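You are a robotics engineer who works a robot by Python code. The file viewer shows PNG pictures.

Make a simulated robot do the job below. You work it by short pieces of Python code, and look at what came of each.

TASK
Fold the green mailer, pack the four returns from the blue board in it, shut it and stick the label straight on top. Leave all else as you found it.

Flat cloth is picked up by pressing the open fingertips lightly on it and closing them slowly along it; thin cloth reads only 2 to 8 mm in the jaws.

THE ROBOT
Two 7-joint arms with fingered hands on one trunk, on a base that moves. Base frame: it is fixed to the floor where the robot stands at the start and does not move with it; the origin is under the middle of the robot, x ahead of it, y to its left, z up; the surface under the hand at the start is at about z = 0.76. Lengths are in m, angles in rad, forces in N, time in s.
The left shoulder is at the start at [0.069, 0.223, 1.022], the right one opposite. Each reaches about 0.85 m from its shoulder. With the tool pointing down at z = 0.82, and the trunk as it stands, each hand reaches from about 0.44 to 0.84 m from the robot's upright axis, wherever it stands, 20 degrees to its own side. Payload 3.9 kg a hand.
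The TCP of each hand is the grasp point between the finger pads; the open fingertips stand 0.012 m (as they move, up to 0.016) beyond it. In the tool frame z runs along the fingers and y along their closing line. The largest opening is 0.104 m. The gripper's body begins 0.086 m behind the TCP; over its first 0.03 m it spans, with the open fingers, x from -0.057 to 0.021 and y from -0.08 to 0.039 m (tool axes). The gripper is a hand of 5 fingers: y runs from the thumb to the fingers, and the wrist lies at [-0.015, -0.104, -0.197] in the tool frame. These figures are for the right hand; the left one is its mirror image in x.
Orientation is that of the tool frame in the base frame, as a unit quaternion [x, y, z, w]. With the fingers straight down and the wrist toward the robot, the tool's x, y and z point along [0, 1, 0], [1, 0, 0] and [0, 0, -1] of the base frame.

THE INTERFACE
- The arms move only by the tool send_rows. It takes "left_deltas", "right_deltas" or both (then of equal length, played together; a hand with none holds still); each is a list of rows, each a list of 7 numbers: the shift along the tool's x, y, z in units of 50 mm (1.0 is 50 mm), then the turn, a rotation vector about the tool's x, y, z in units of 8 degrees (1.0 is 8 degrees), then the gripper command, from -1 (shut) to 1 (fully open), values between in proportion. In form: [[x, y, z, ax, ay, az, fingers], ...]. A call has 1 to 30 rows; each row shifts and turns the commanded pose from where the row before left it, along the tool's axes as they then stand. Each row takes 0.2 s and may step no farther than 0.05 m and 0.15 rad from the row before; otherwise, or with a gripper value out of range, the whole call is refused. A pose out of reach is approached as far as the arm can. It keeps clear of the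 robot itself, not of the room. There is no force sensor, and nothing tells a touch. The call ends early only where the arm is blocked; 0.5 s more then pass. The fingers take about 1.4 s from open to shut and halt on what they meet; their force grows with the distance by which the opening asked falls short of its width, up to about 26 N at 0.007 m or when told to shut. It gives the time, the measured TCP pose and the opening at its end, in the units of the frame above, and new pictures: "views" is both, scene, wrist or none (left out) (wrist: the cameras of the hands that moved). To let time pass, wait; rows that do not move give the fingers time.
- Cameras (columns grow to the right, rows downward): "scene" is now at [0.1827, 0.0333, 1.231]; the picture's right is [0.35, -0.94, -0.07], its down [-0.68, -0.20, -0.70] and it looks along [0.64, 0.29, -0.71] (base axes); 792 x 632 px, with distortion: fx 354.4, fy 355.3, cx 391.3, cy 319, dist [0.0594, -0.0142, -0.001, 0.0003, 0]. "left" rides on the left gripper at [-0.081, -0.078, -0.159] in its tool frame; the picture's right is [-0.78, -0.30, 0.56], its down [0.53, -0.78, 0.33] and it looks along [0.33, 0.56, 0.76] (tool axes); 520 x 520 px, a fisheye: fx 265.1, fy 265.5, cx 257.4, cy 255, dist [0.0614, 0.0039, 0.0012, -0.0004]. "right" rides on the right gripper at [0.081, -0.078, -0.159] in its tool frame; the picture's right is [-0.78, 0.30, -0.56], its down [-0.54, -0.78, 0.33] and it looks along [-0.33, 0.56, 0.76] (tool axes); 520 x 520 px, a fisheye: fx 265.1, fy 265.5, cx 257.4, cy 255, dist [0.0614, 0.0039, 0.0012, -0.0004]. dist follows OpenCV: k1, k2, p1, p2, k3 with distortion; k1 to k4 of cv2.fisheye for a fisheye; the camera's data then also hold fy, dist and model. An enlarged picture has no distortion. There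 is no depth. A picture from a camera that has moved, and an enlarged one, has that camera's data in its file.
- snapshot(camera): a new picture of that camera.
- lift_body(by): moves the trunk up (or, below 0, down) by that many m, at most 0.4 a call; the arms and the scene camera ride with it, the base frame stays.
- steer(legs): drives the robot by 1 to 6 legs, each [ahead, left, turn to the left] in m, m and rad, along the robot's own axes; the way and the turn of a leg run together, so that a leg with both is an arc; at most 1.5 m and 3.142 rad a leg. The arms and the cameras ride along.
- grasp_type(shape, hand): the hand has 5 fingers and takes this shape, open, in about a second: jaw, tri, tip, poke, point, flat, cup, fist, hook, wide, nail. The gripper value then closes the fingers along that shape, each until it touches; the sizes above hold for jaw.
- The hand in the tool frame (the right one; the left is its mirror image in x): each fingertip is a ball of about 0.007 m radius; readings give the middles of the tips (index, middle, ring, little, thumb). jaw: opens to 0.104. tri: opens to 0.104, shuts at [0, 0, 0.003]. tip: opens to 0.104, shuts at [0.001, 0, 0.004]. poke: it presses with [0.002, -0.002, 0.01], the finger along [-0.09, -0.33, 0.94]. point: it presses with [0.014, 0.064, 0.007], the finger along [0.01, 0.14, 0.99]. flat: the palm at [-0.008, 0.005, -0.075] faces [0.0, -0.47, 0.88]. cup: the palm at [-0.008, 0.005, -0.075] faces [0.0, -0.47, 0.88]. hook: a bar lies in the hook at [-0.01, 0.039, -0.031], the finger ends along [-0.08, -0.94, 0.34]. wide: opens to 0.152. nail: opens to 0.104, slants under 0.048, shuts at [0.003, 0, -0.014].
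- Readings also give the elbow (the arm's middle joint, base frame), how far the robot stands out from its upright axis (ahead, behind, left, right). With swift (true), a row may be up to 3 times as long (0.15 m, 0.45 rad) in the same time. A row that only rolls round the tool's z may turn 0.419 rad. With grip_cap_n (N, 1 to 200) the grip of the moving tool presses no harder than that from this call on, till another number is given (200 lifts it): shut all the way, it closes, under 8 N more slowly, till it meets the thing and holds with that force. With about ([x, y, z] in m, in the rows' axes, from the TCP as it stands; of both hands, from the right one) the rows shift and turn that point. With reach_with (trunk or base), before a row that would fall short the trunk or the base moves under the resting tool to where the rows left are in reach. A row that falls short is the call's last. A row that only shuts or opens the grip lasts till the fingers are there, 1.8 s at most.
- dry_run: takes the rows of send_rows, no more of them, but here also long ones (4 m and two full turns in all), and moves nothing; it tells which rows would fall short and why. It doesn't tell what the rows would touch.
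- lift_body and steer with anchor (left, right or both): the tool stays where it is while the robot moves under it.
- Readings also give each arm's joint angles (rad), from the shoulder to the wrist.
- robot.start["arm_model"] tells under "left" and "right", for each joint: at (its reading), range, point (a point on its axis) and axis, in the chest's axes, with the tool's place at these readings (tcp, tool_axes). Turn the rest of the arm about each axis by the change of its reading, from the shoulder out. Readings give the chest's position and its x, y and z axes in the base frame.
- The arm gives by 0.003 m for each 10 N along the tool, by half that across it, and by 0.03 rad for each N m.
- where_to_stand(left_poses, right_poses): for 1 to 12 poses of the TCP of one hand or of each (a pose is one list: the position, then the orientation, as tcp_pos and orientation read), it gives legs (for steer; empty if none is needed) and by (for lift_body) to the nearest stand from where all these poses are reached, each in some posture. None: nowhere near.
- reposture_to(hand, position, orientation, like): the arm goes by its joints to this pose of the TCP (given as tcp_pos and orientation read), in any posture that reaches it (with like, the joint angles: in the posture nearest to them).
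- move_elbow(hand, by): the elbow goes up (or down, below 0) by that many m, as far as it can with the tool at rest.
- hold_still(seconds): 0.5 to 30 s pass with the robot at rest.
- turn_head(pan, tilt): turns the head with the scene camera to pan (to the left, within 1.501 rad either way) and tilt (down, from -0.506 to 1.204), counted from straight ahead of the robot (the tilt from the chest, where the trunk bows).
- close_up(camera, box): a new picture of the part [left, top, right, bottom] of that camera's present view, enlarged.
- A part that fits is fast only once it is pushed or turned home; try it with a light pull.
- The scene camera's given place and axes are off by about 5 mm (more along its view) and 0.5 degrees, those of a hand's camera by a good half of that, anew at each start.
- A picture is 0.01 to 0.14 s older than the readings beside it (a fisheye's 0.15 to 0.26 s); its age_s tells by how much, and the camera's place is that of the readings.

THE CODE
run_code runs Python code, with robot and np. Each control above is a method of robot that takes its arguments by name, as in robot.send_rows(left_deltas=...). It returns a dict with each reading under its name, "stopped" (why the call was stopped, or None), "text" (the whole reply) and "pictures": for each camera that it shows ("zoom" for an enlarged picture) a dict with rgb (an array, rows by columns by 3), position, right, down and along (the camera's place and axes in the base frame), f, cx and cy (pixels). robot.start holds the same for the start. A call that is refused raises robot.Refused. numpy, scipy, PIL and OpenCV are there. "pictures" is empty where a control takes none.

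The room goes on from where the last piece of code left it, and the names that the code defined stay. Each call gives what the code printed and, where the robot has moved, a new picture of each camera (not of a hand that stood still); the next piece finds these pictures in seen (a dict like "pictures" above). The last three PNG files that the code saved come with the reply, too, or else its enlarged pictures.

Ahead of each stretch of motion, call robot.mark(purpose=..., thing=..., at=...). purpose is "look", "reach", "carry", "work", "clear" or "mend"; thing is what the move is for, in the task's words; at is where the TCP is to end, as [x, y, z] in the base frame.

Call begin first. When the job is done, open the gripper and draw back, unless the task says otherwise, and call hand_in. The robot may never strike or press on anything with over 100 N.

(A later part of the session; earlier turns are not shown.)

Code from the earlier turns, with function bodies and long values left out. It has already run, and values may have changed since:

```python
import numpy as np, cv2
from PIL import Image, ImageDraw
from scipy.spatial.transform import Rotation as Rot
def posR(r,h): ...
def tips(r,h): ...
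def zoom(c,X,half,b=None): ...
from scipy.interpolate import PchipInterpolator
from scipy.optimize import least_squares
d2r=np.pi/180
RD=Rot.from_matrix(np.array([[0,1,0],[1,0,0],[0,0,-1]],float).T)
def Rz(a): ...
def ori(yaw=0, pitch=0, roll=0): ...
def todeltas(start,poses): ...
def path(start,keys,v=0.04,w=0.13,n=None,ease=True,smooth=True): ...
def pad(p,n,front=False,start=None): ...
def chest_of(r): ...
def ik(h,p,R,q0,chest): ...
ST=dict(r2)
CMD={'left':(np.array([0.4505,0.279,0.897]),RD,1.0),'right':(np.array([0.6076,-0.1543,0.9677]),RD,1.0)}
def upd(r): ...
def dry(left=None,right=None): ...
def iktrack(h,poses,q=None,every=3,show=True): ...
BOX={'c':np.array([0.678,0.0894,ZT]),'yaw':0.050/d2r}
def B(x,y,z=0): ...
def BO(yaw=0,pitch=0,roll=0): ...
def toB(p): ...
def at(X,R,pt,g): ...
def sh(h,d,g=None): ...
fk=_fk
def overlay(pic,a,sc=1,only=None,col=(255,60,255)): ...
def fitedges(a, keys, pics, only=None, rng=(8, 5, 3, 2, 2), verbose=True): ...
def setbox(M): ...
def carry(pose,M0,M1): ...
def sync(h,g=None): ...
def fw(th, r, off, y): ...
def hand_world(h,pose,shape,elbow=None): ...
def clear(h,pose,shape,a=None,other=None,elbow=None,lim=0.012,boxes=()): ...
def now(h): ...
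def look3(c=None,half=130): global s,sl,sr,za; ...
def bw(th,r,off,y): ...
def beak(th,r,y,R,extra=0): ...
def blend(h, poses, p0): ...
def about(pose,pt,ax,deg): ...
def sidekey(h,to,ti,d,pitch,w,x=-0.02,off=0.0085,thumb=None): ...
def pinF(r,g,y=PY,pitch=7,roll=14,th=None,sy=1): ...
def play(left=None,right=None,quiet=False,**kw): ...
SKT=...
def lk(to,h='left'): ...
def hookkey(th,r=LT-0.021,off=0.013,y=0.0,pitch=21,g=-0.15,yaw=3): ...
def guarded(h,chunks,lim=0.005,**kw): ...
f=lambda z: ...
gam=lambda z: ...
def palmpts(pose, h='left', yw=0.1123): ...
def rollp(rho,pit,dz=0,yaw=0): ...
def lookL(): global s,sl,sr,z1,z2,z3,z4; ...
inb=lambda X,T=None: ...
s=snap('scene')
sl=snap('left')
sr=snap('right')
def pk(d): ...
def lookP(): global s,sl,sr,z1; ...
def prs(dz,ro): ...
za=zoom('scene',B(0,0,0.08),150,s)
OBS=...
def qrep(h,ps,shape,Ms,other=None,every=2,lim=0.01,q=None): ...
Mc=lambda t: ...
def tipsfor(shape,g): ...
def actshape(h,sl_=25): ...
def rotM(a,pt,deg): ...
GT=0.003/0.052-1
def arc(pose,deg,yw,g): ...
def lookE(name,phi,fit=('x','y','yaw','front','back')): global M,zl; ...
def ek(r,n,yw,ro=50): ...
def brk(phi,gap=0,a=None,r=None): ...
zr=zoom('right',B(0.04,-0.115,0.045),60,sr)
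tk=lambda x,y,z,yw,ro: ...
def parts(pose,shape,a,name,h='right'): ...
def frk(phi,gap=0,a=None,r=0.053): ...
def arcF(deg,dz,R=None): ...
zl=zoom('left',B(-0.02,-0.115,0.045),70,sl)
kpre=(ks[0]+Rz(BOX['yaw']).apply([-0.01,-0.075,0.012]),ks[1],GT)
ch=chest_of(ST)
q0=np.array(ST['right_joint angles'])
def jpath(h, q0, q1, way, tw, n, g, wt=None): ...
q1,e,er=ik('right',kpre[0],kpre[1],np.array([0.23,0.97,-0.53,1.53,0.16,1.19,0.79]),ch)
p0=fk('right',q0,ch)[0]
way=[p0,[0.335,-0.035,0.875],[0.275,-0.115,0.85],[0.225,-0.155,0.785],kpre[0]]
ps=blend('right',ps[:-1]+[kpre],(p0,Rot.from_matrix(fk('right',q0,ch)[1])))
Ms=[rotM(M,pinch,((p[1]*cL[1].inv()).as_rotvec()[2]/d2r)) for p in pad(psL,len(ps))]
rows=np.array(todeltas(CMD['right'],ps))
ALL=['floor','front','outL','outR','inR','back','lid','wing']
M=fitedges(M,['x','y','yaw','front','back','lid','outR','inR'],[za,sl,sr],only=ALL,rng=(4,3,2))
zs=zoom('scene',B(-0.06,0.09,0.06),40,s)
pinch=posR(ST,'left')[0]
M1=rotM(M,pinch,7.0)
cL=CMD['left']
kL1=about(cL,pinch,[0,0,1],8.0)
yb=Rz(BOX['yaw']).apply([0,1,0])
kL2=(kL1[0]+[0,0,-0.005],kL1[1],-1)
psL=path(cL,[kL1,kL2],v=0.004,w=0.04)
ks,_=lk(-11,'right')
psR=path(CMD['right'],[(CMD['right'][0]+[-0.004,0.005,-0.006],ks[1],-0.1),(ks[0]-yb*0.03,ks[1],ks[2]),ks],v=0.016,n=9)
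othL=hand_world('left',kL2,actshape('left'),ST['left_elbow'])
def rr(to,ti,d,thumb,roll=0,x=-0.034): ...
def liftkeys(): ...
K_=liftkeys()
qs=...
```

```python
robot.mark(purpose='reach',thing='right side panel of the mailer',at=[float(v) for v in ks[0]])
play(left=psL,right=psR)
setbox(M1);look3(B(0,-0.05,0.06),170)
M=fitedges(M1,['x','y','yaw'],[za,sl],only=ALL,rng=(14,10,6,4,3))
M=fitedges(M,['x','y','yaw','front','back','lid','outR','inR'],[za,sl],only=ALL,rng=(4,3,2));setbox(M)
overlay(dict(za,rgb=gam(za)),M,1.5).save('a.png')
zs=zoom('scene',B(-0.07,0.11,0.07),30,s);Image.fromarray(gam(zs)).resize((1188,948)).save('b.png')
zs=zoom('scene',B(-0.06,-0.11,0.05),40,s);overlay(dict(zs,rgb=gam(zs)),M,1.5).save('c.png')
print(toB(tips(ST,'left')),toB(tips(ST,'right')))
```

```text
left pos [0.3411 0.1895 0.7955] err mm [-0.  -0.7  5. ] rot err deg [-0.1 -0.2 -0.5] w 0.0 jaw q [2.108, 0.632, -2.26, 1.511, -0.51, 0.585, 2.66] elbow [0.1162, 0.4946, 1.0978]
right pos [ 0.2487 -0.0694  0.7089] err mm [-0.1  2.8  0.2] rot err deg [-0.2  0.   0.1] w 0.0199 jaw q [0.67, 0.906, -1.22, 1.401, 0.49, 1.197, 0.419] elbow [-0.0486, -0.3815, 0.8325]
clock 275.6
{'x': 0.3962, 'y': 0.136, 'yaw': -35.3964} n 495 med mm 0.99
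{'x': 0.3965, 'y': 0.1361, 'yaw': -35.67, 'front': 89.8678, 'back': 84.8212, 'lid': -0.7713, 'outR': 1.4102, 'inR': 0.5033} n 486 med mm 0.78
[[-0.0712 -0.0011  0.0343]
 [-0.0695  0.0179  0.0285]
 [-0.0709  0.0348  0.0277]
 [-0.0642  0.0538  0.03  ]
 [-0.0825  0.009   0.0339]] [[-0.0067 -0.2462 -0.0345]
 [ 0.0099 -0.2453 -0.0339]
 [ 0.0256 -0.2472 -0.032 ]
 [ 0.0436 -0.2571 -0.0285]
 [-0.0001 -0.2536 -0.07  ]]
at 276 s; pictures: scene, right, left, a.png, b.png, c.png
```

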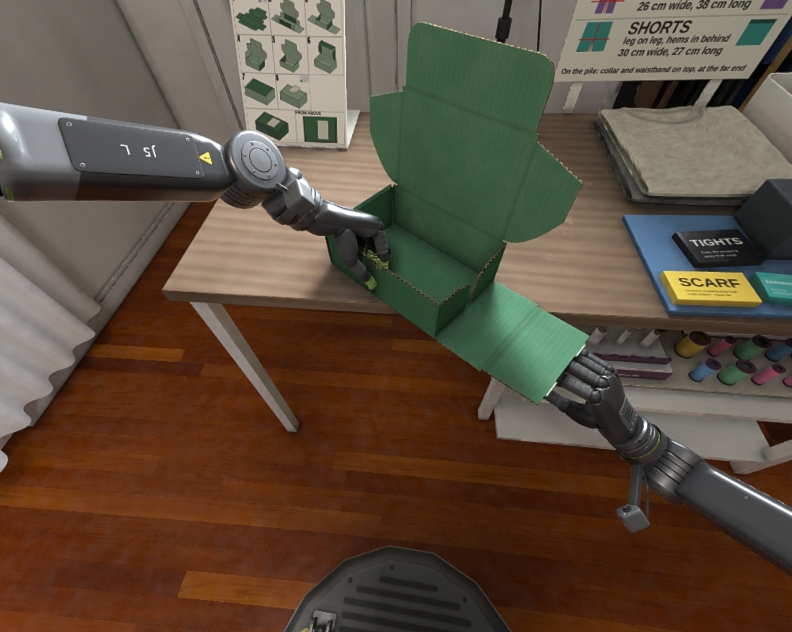

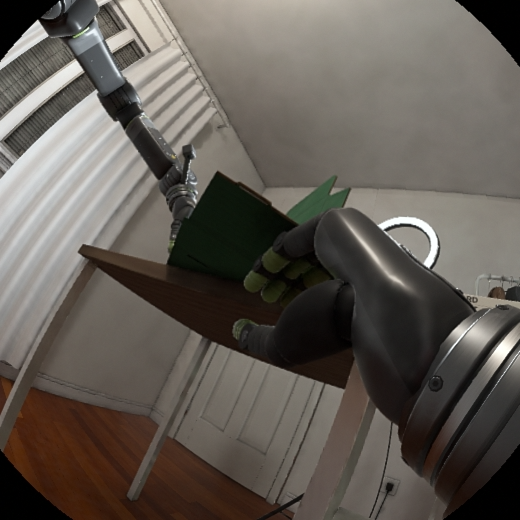

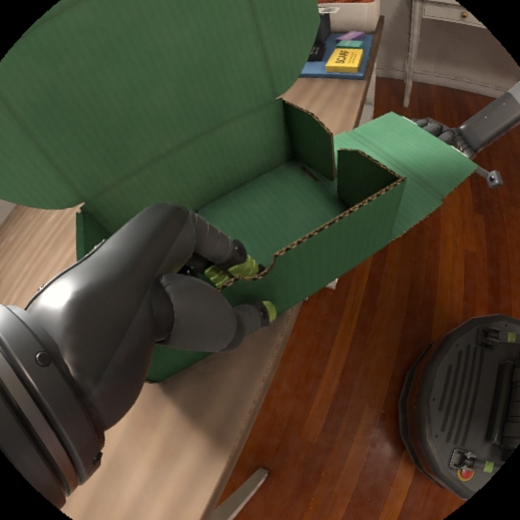

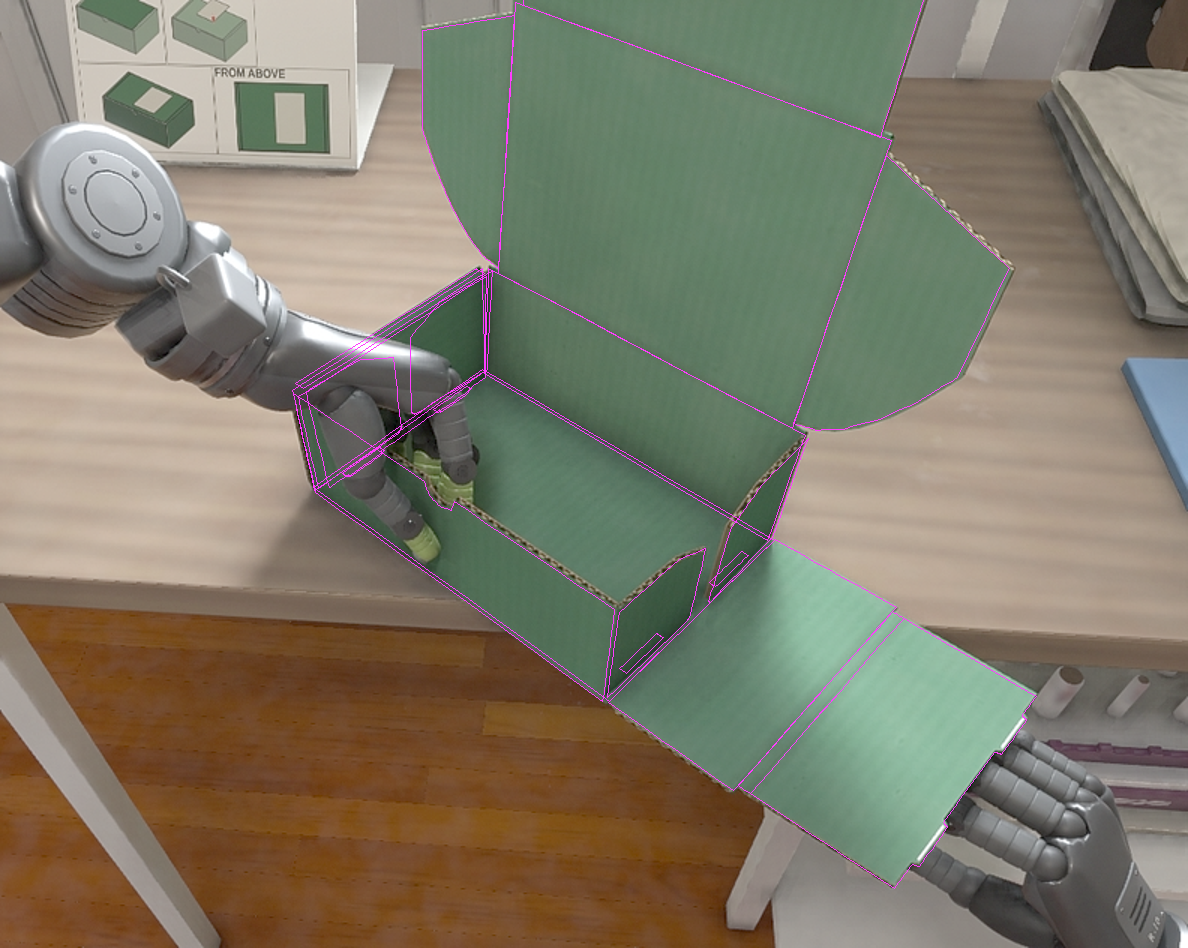

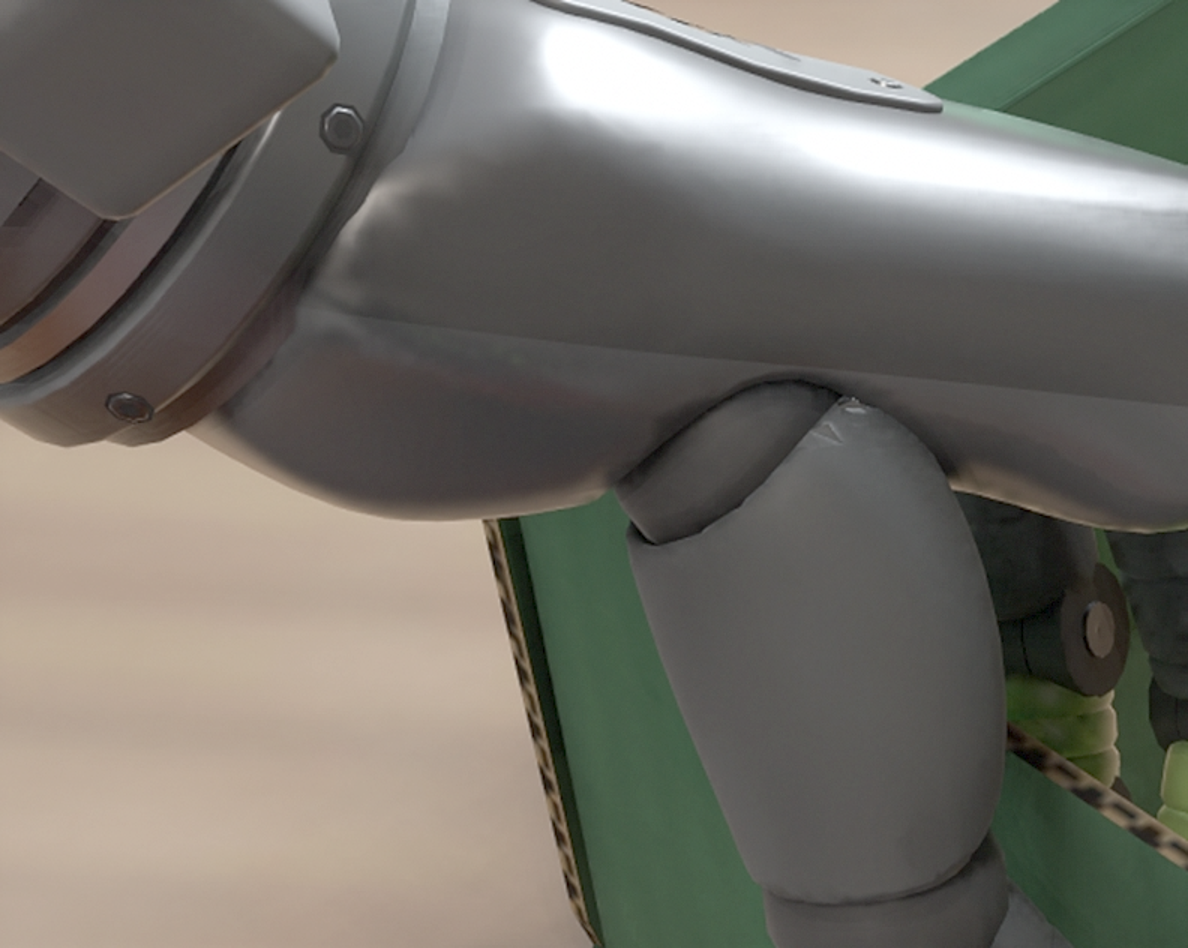

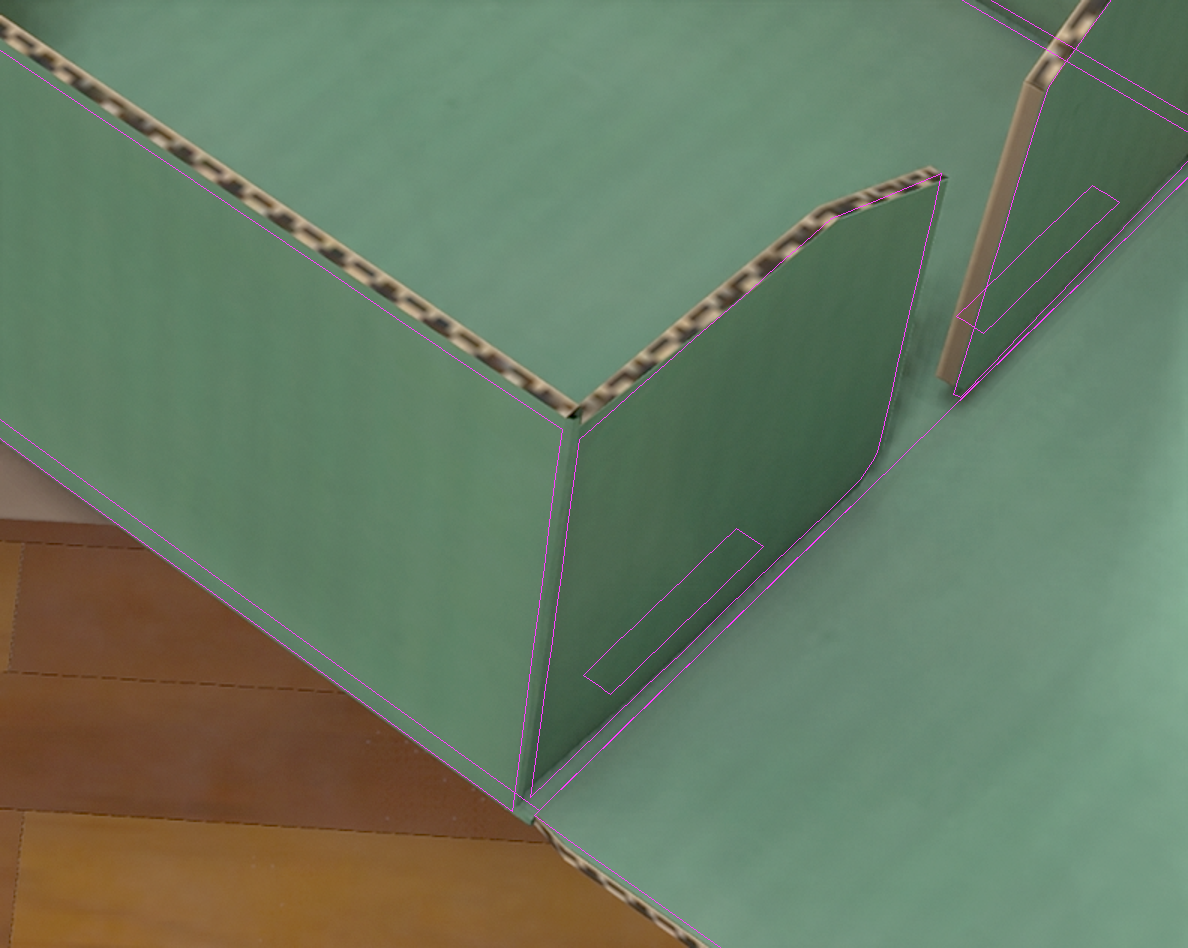

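```python
xb=Rz(BOX['yaw']).apply([1,0,0]);yb=Rz(BOX['yaw']).apply([0,1,0])
othL=hand_world('left',now('left'),actshape('left'),ST['left_elbow'])
def lkx(to,x,yw=0):
    v=[np.interp(to,SKT[:,0],SKT[:,i]) for i in range(1,5)];v[2]=np.interp(to,[0,30,58,82],[80,76,68,56]);v[3]=np.interp(to,[12,30,58,82],[0.022,0.026,0.052,0.074])
    k=sidekey('right',to,*v,x=x);return (k[0],Rz(yw)*k[1],k[2]),to,v[0]
K_=[lkx(t,x,yw) for t,x,yw in[(0,-0.004,6),(12,-0.010,5),(22,-0.015,4),(34,-0.020,3),(46,-0.025,2),(58,-0.029,1),(70,-0.032,0),(82,-0.034,0)]]
K_+=[(rr(88,54,0.048,(0.148,0.062)),88,54),(rr(89,71,0.044,(0.145,0.061)),89,71)]
K_+=[(rr(89.5,ti,d,th,ro),89.5,ti) for ti,d,th,ro in[(88,0.040,(0.141,0.059),0),(104,0.040,(0.135,0.055),0),(120,0.042,(0.130,0.048),0),(135,0.048,(0.128,0.038),3),(148,0.056,(0.1275,0.028),7),(160,0.062,(0.127,0.022),10)]]
qs=qrep('right',[k[0] for k in K_],'jaw',[dict(M,outR=k[1],inR=k[2]) for k in K_],other=othL,every=1,lim=0.008)
for k in K_: print(k[1],round(k[2]),toB(k[0][0]).round(3),'w %.3f'%((k[0][2]+1)*.052),(Rz(-BOX['yaw']-90)*k[0][1]*RD.inv()).as_euler('ZXY',degrees=True).round(0))
ps=path(CMD['right'],[k[0] for k in K_[:12]],v=0.02,w=0.09);print(len(ps))
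t=dry(right=path(CMD['right'],[k[0] for k in K_],v=0.02,w=0.09))
```

```text
0 [ 0.237 -0.08   0.736] [ 0.65  0.99 -1.2   1.53  0.53  1.15  0.39] e0 inR:i3 -8,m3 -8,r3 -8
1 [ 0.233 -0.075  0.771] [ 0.65  1.08 -1.17  1.7   0.58  1.03  0.35] e0 inR:i2 -8,i3 -8,r3 -8
2 [ 0.233 -0.066  0.797] [ 0.66  1.13 -1.14  1.82  0.64  0.92  0.32] e0 inR:m2 -8,m3 -8,i2 -6
3 [ 0.239 -0.05   0.825] [ 0.69  1.16 -1.1   1.93  0.7   0.77  0.29] e0 inR:m2 -3,m3 -3,i2 -1
4 [ 0.247 -0.029  0.846] [ 0.72  1.15 -1.06  2.02  0.76  0.59  0.25] e0 inR:m3 -0,i3 1,r3 2
5 [ 0.26  -0.005  0.859] [ 0.75  1.09 -1.01  2.07  0.82  0.4   0.2 ] e0 inR:m3 -0,i3 1,r3 3
6 [0.273 0.019 0.865] [ 0.77  1.01 -0.92  2.11  0.87  0.14  0.16] e0 inR:m3 -0,i3 0,r3 3
7 [0.289 0.045 0.862] [ 0.84  0.9  -0.91  2.09  0.86 -0.08  0.18] e0 inR:m3 -0,i3 0,r3 3
8 [0.3   0.059 0.855] [ 1.01  0.84 -0.96  2.08  0.91 -0.41  0.22] e0 inR:m3 -2,i3 -2,r3 2
9 [0.303 0.064 0.848] [ 1.12  0.79 -1.    2.06  0.97 -0.6   0.24] e0 inR:m3 -2,i3 -2,r3 2
10 [0.305 0.067 0.84 ] [ 1.19  0.75 -1.04  2.03  1.01 -0.73  0.24] e0 inR:m3 -2,i3 -2,r3 2
11 [0.307 0.07  0.832] [ 1.23  0.72 -1.06  1.99  1.03 -0.81  0.24] e0 inR:m3 -2,i3 -2,r3 1
12 [0.309 0.073 0.822] [ 1.26  0.69 -1.09  1.96  1.04 -0.86  0.24] e0 earFR:t3 7 | outR:t3 4 | inR:m3 -2,i3 -2,r3 1
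13 [0.31  0.073 0.81 ] [ 1.27  0.66 -1.1   1.9   1.12 -0.9   0.21] e0 earFR:t3 5 | outR:t3 2 | inR:m3 -3,i3 -2,r3 -0
14 [0.31  0.072 0.797] [ 1.29  0.63 -1.11  1.83  1.22 -0.96  0.17] e0 earFR:t3 4 | outR:t3 1 | inR:m3 -3,i3 -2,r3 -2
15 [0.308 0.07  0.788] [ 1.33  0.59 -1.13  1.74  1.31 -1.06  0.14] e0 earFR:t3 4 | outR:t3 1 | inR:m3 -3,r3 -2,i3 -1
0 0 [-0.004 -0.269 -0.024] w 0.022 [  6.  -0. -80.]
12 4 [-0.01  -0.267  0.011] w 0.022 [  5.   0. -78.]
22 8 [-0.015 -0.259  0.037] w 0.024 [  4.   0. -77.]
34 13 [-0.02  -0.243  0.065] w 0.030 [  3.   0. -75.]
46 18 [-0.025 -0.221  0.086] w 0.041 [  2.   0. -71.]
58 24 [-0.029 -0.195  0.099] w 0.052 [  1.   0. -68.]
70 29 [-0.032 -0.167  0.105] w 0.063 [ -0.   0. -62.]
82 38 [-0.034 -0.137  0.102] w 0.074 [ -0.   0. -56.]
88 54 [-0.034 -0.119  0.095] w 0.073 [ -0.  -0. -43.]
89 71 [-0.034 -0.113  0.088] w 0.069 [ -0.   0. -34.]
89.5 88 [-0.034 -0.109  0.08 ] w 0.061 [ -0.   0. -28.]
89.5 104 [-0.034 -0.105  0.072] w 0.054 [ -0.   0. -23.]
89.5 120 [-0.034 -0.103  0.062] w 0.047 [ -0.   0. -20.]
89.5 135 [-0.033 -0.102  0.05 ] w 0.043 [ -0.   3. -16.]
89.5 148 [-0.033 -0.103  0.037] w 0.039 [ -0.   7. -12.]
89.5 160 [-0.033 -0.106  0.028] w 0.030 [-0. 10. -5.]
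20
every row is in reach
right fingertips at the last pose, as now bent (base frame): [[0.314, 0.09, 0.784], [0.327, 0.08, 0.782], [0.341, 0.071, 0.784], [0.356, 0.061, 0.793], [0.297, 0.057, 0.782]]
at 276 s; pictures: scene
```

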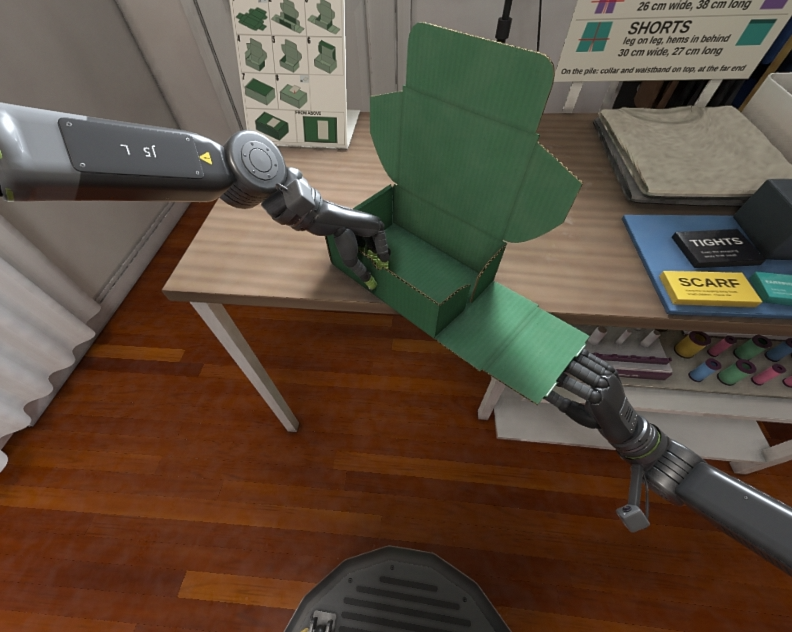

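```python
ps=path(CMD['right'],[k[0] for k in K_[:10]],v=0.02,w=0.09)
robot.mark(purpose='work',thing='right side wall of the mailer',at=[float(v) for v in K_[-1][0][0]])
play(left=path(CMD['left'],[sh('left',-xb*0.001+[0,0,-0.002])],n=3),right=ps)
def lookR(to,ti,keys=('x','y','yaw','front','back','outR','inR')):
    global M,zs,zl,zr
    look3(B(0,-0.05,0.06),170)
    M=fitedges(dict(M,outR=to,inR=ti),list(keys),[za,sl,sr],only=ALL,rng=(8,5,3,2));setbox(M)
    zs=zoom('scene',B(-0.05,-0.10,0.06),45,s);zl=zoom('left',B(-0.04,-0.10,0.06),80,sl);zr=zoom('right',B(-0.07,-0.11,0.075),45,sr)
    overlay(dict(zs,rgb=gam(zs)),M,1.5,only=['outR','inR','spR','front']).save('a.png');Image.fromarray(gam(zl)).resize((936,936),Image.BICUBIC).save('b.png');Image.fromarray(gam(zr)).resize((936,936),Image.BICUBIC).save('c.png')
    print(toB(tips(ST,'right')))
lookR(89,71)
```

```text
left pos [0.3408 0.1896 0.7944] err mm [ 0.5 -1.2  5.9] rot err deg [-0.4 -0.2 -0.5] w 0.0 jaw q [2.101, 0.635, -2.255, 1.508, -0.506, 0.586, 2.653] elbow [0.113, 0.4929, 1.0984]
right pos [0.3025 0.0656 0.8472] err mm [-0.5  1.4 -0.3] rot err deg [-0.1  0.  -0. ] w 0.0707 jaw q [1.072, 0.768, -0.935, 2.065, 0.974, -0.646, 0.199] elbow [0.0467, -0.3494, 0.873]
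clock 279.6
{'x': 0.3956, 'y': 0.137, 'yaw': -35.5467, 'front': 90.6638, 'back': 84.4411, 'outR': 90.7091, 'inR': 71.8725} n 772 med mm 1.12
[[-0.04   -0.0744  0.1084]
 [-0.0231 -0.0765  0.1083]
 [-0.0069 -0.0763  0.1098]
 [ 0.0088 -0.0827  0.1225]
 [-0.0344 -0.1456  0.0613]]
at 280 s; pictures: scene, right, a.png, b.png, c.png
```

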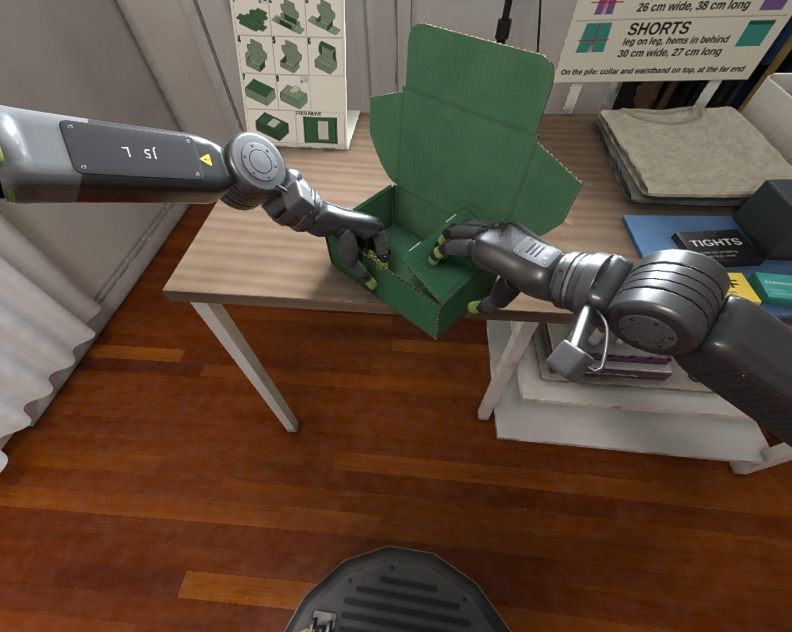

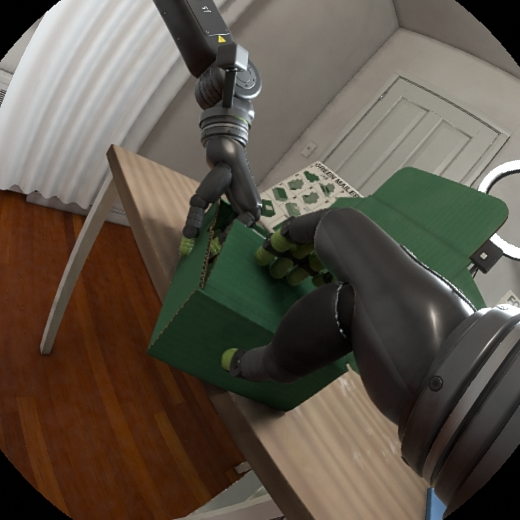

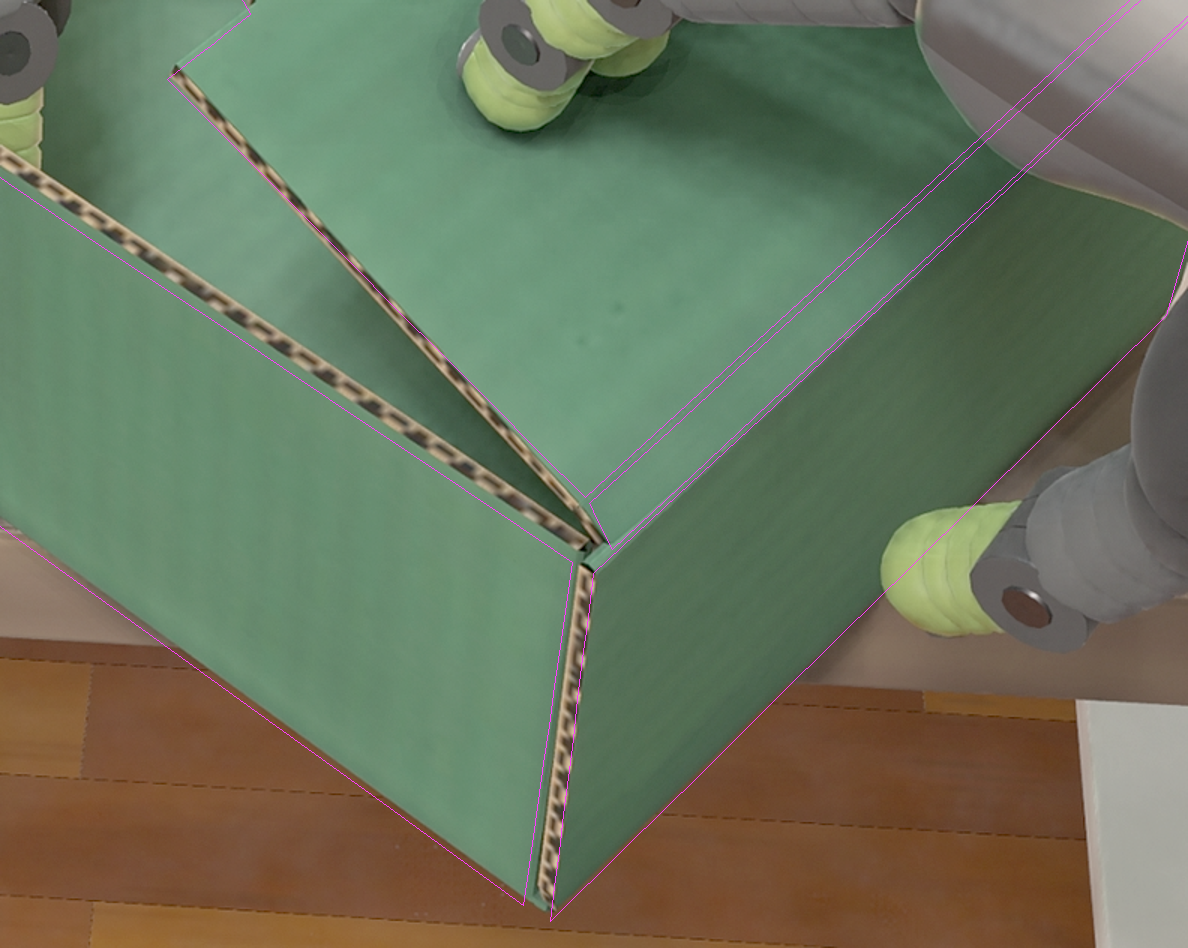

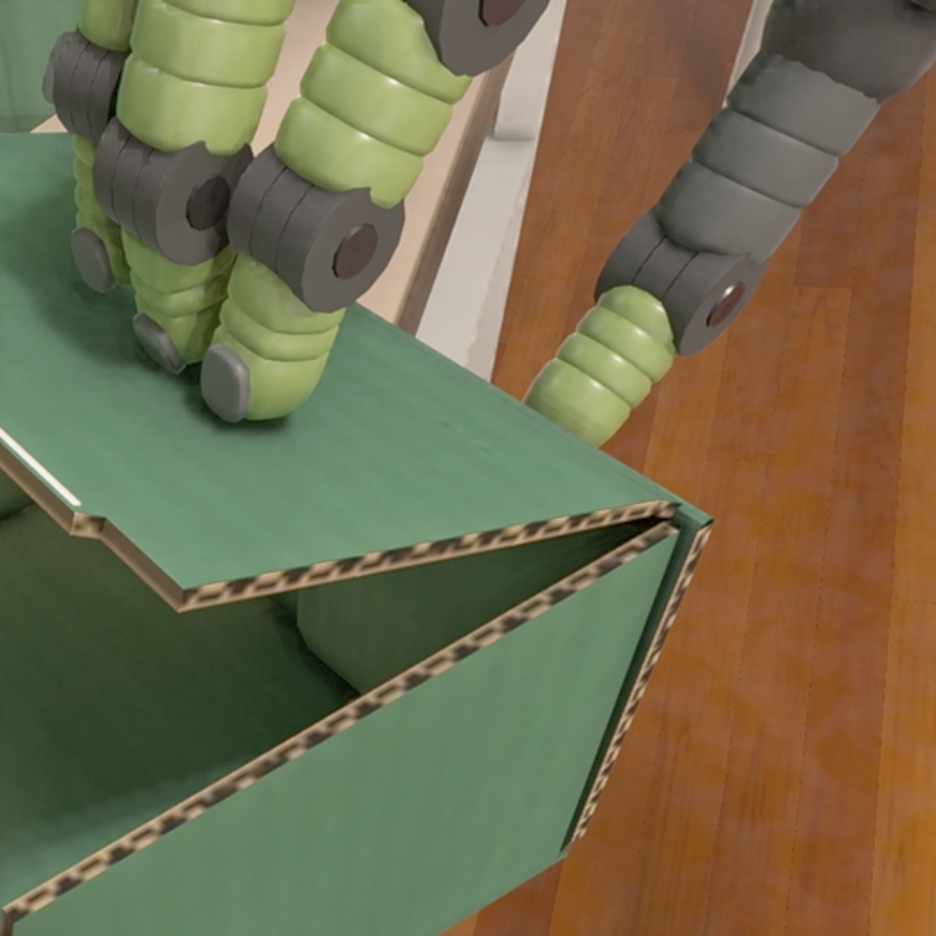

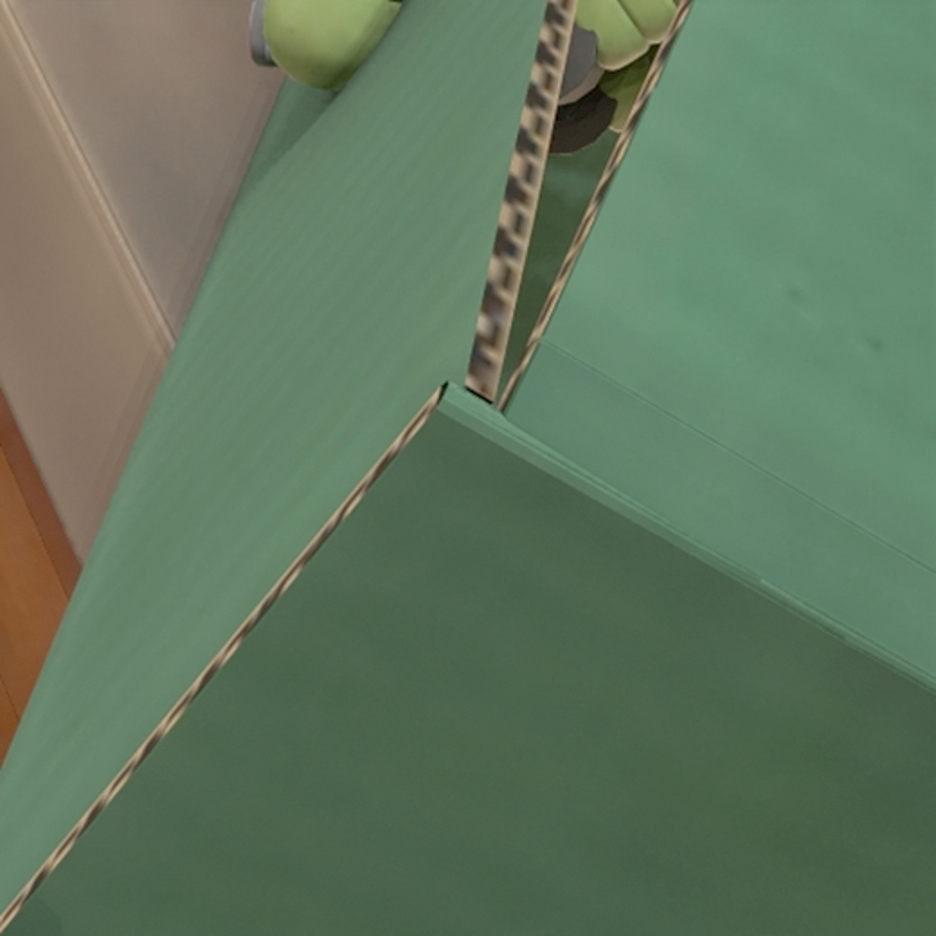

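```python
import inspect
print(M)
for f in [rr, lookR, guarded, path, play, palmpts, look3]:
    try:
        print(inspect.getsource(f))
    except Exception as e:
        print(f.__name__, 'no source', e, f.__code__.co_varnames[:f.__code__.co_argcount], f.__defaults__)
print(len(K_))
for k in K_: print(np.round(toB(k[0]),4), round(k[2],3))
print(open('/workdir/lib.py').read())
```

```text
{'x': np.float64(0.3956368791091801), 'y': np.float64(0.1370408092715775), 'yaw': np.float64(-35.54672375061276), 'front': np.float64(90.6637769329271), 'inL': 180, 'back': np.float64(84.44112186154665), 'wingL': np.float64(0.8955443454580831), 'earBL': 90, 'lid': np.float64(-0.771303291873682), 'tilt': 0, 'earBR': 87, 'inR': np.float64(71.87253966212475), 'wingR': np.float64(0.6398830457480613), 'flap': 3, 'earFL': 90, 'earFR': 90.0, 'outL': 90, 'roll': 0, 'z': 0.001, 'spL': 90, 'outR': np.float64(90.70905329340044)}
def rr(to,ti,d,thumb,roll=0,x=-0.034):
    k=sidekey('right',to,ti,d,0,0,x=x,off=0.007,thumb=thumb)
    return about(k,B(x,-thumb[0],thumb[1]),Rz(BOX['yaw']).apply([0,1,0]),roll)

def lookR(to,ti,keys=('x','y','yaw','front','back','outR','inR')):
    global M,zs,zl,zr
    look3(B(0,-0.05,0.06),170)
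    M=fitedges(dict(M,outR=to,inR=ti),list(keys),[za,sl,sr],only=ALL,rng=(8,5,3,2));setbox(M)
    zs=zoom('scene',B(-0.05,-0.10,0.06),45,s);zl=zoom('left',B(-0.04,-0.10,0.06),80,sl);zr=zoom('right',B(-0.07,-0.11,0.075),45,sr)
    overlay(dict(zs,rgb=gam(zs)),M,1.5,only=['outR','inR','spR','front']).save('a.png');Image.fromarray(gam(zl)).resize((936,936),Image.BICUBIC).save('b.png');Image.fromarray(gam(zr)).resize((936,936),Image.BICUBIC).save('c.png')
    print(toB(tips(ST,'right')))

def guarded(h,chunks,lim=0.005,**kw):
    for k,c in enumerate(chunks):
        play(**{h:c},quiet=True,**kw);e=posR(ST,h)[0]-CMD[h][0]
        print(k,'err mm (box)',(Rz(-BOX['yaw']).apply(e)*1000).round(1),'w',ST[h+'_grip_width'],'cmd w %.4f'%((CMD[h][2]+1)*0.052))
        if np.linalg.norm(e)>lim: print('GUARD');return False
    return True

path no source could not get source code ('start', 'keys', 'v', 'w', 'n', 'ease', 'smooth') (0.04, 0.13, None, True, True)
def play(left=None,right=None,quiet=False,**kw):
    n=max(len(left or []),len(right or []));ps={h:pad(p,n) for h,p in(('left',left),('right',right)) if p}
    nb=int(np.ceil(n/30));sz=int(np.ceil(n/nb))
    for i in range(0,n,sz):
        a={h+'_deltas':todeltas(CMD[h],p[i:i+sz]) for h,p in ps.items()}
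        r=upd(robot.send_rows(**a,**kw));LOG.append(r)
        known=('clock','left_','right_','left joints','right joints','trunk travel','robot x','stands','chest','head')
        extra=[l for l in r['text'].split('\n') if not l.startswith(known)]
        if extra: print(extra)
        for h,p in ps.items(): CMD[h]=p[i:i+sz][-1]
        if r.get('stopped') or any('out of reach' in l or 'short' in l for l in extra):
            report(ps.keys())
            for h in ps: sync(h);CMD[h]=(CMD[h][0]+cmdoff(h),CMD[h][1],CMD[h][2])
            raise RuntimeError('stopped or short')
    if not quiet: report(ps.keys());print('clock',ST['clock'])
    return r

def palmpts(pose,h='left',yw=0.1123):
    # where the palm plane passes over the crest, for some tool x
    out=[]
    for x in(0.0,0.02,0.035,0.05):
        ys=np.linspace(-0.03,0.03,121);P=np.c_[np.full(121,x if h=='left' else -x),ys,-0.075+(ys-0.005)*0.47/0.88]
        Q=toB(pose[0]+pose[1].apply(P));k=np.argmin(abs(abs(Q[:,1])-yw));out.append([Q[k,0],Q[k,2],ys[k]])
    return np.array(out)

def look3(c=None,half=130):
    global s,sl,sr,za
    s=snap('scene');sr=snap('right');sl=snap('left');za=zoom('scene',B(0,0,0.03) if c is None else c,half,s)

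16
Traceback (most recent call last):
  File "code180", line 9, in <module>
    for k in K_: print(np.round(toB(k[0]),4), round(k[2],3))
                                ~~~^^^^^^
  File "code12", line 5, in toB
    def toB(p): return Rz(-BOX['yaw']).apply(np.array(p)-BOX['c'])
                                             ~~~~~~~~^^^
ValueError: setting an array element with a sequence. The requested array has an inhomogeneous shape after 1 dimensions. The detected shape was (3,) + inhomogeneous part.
at 280 s; pictures: none, as the robot has not moved
```

```python
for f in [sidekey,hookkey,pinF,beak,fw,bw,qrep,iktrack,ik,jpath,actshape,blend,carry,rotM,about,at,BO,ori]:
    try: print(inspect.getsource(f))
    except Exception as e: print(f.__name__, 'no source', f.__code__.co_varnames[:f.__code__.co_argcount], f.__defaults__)
lookR(90,72)
```

```text
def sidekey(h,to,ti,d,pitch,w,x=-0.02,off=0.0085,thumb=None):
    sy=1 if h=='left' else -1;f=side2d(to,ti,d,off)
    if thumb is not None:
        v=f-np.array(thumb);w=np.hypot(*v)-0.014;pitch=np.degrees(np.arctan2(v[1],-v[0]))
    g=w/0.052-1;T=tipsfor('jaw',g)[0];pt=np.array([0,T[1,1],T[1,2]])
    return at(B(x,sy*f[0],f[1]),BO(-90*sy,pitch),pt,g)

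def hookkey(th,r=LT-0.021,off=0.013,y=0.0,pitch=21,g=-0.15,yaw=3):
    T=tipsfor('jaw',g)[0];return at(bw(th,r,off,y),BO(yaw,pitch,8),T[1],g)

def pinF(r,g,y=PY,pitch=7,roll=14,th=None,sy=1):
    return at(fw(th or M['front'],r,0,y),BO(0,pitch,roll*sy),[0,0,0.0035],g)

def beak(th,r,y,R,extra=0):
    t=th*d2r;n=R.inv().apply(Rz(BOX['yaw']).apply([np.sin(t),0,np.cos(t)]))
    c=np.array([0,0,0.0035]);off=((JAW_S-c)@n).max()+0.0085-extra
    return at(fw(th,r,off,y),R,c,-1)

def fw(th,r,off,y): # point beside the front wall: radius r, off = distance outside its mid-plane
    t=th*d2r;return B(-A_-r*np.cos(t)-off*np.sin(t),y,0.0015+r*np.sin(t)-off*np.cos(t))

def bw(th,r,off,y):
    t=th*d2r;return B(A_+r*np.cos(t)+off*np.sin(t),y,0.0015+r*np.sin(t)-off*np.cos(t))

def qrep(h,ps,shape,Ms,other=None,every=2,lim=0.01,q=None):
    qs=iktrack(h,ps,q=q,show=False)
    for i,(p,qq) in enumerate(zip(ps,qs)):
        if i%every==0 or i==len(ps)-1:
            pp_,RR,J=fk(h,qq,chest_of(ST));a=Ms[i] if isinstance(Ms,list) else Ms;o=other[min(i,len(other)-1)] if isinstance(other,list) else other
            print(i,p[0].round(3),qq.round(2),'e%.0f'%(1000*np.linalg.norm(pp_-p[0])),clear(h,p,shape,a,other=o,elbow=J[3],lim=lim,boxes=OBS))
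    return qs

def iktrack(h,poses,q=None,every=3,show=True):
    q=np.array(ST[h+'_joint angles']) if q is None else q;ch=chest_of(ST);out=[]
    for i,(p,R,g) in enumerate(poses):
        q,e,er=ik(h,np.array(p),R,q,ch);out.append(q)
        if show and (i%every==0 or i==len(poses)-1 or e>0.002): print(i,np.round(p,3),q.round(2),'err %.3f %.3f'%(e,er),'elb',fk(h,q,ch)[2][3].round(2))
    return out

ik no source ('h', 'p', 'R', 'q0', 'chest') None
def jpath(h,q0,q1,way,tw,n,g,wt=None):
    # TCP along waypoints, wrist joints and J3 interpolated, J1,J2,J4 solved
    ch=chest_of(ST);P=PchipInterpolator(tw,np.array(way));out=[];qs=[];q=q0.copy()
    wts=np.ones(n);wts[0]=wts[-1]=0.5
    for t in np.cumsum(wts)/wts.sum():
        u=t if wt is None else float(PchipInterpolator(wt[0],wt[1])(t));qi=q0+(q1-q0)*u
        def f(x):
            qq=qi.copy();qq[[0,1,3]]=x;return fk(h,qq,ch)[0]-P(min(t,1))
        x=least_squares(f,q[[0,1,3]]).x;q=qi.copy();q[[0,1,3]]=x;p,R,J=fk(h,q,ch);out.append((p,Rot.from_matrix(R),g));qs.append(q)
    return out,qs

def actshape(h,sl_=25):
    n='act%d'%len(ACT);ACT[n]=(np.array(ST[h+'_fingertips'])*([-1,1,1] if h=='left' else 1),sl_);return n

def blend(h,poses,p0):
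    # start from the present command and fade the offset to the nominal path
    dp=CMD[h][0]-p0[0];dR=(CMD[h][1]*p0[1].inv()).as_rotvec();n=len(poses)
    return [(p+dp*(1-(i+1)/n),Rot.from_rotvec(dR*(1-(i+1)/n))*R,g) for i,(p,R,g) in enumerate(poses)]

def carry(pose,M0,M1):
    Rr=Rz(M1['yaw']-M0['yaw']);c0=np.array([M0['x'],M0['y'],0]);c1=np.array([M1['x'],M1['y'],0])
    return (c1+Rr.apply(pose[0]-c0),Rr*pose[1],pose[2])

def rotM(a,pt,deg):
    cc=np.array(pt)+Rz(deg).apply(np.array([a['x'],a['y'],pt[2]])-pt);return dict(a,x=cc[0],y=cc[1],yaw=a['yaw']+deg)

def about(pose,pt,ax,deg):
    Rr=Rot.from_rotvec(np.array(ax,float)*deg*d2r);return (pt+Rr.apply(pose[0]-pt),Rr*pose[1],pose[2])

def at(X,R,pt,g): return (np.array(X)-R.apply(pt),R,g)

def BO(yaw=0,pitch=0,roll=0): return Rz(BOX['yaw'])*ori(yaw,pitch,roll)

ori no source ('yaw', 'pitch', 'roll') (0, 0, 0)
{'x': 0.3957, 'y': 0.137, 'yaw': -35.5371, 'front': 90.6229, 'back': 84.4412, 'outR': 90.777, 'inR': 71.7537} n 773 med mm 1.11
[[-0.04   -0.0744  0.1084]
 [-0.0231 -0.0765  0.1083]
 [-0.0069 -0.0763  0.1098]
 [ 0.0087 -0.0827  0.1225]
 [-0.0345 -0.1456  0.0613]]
at 280 s; pictures: a.png, b.png, c.png
```

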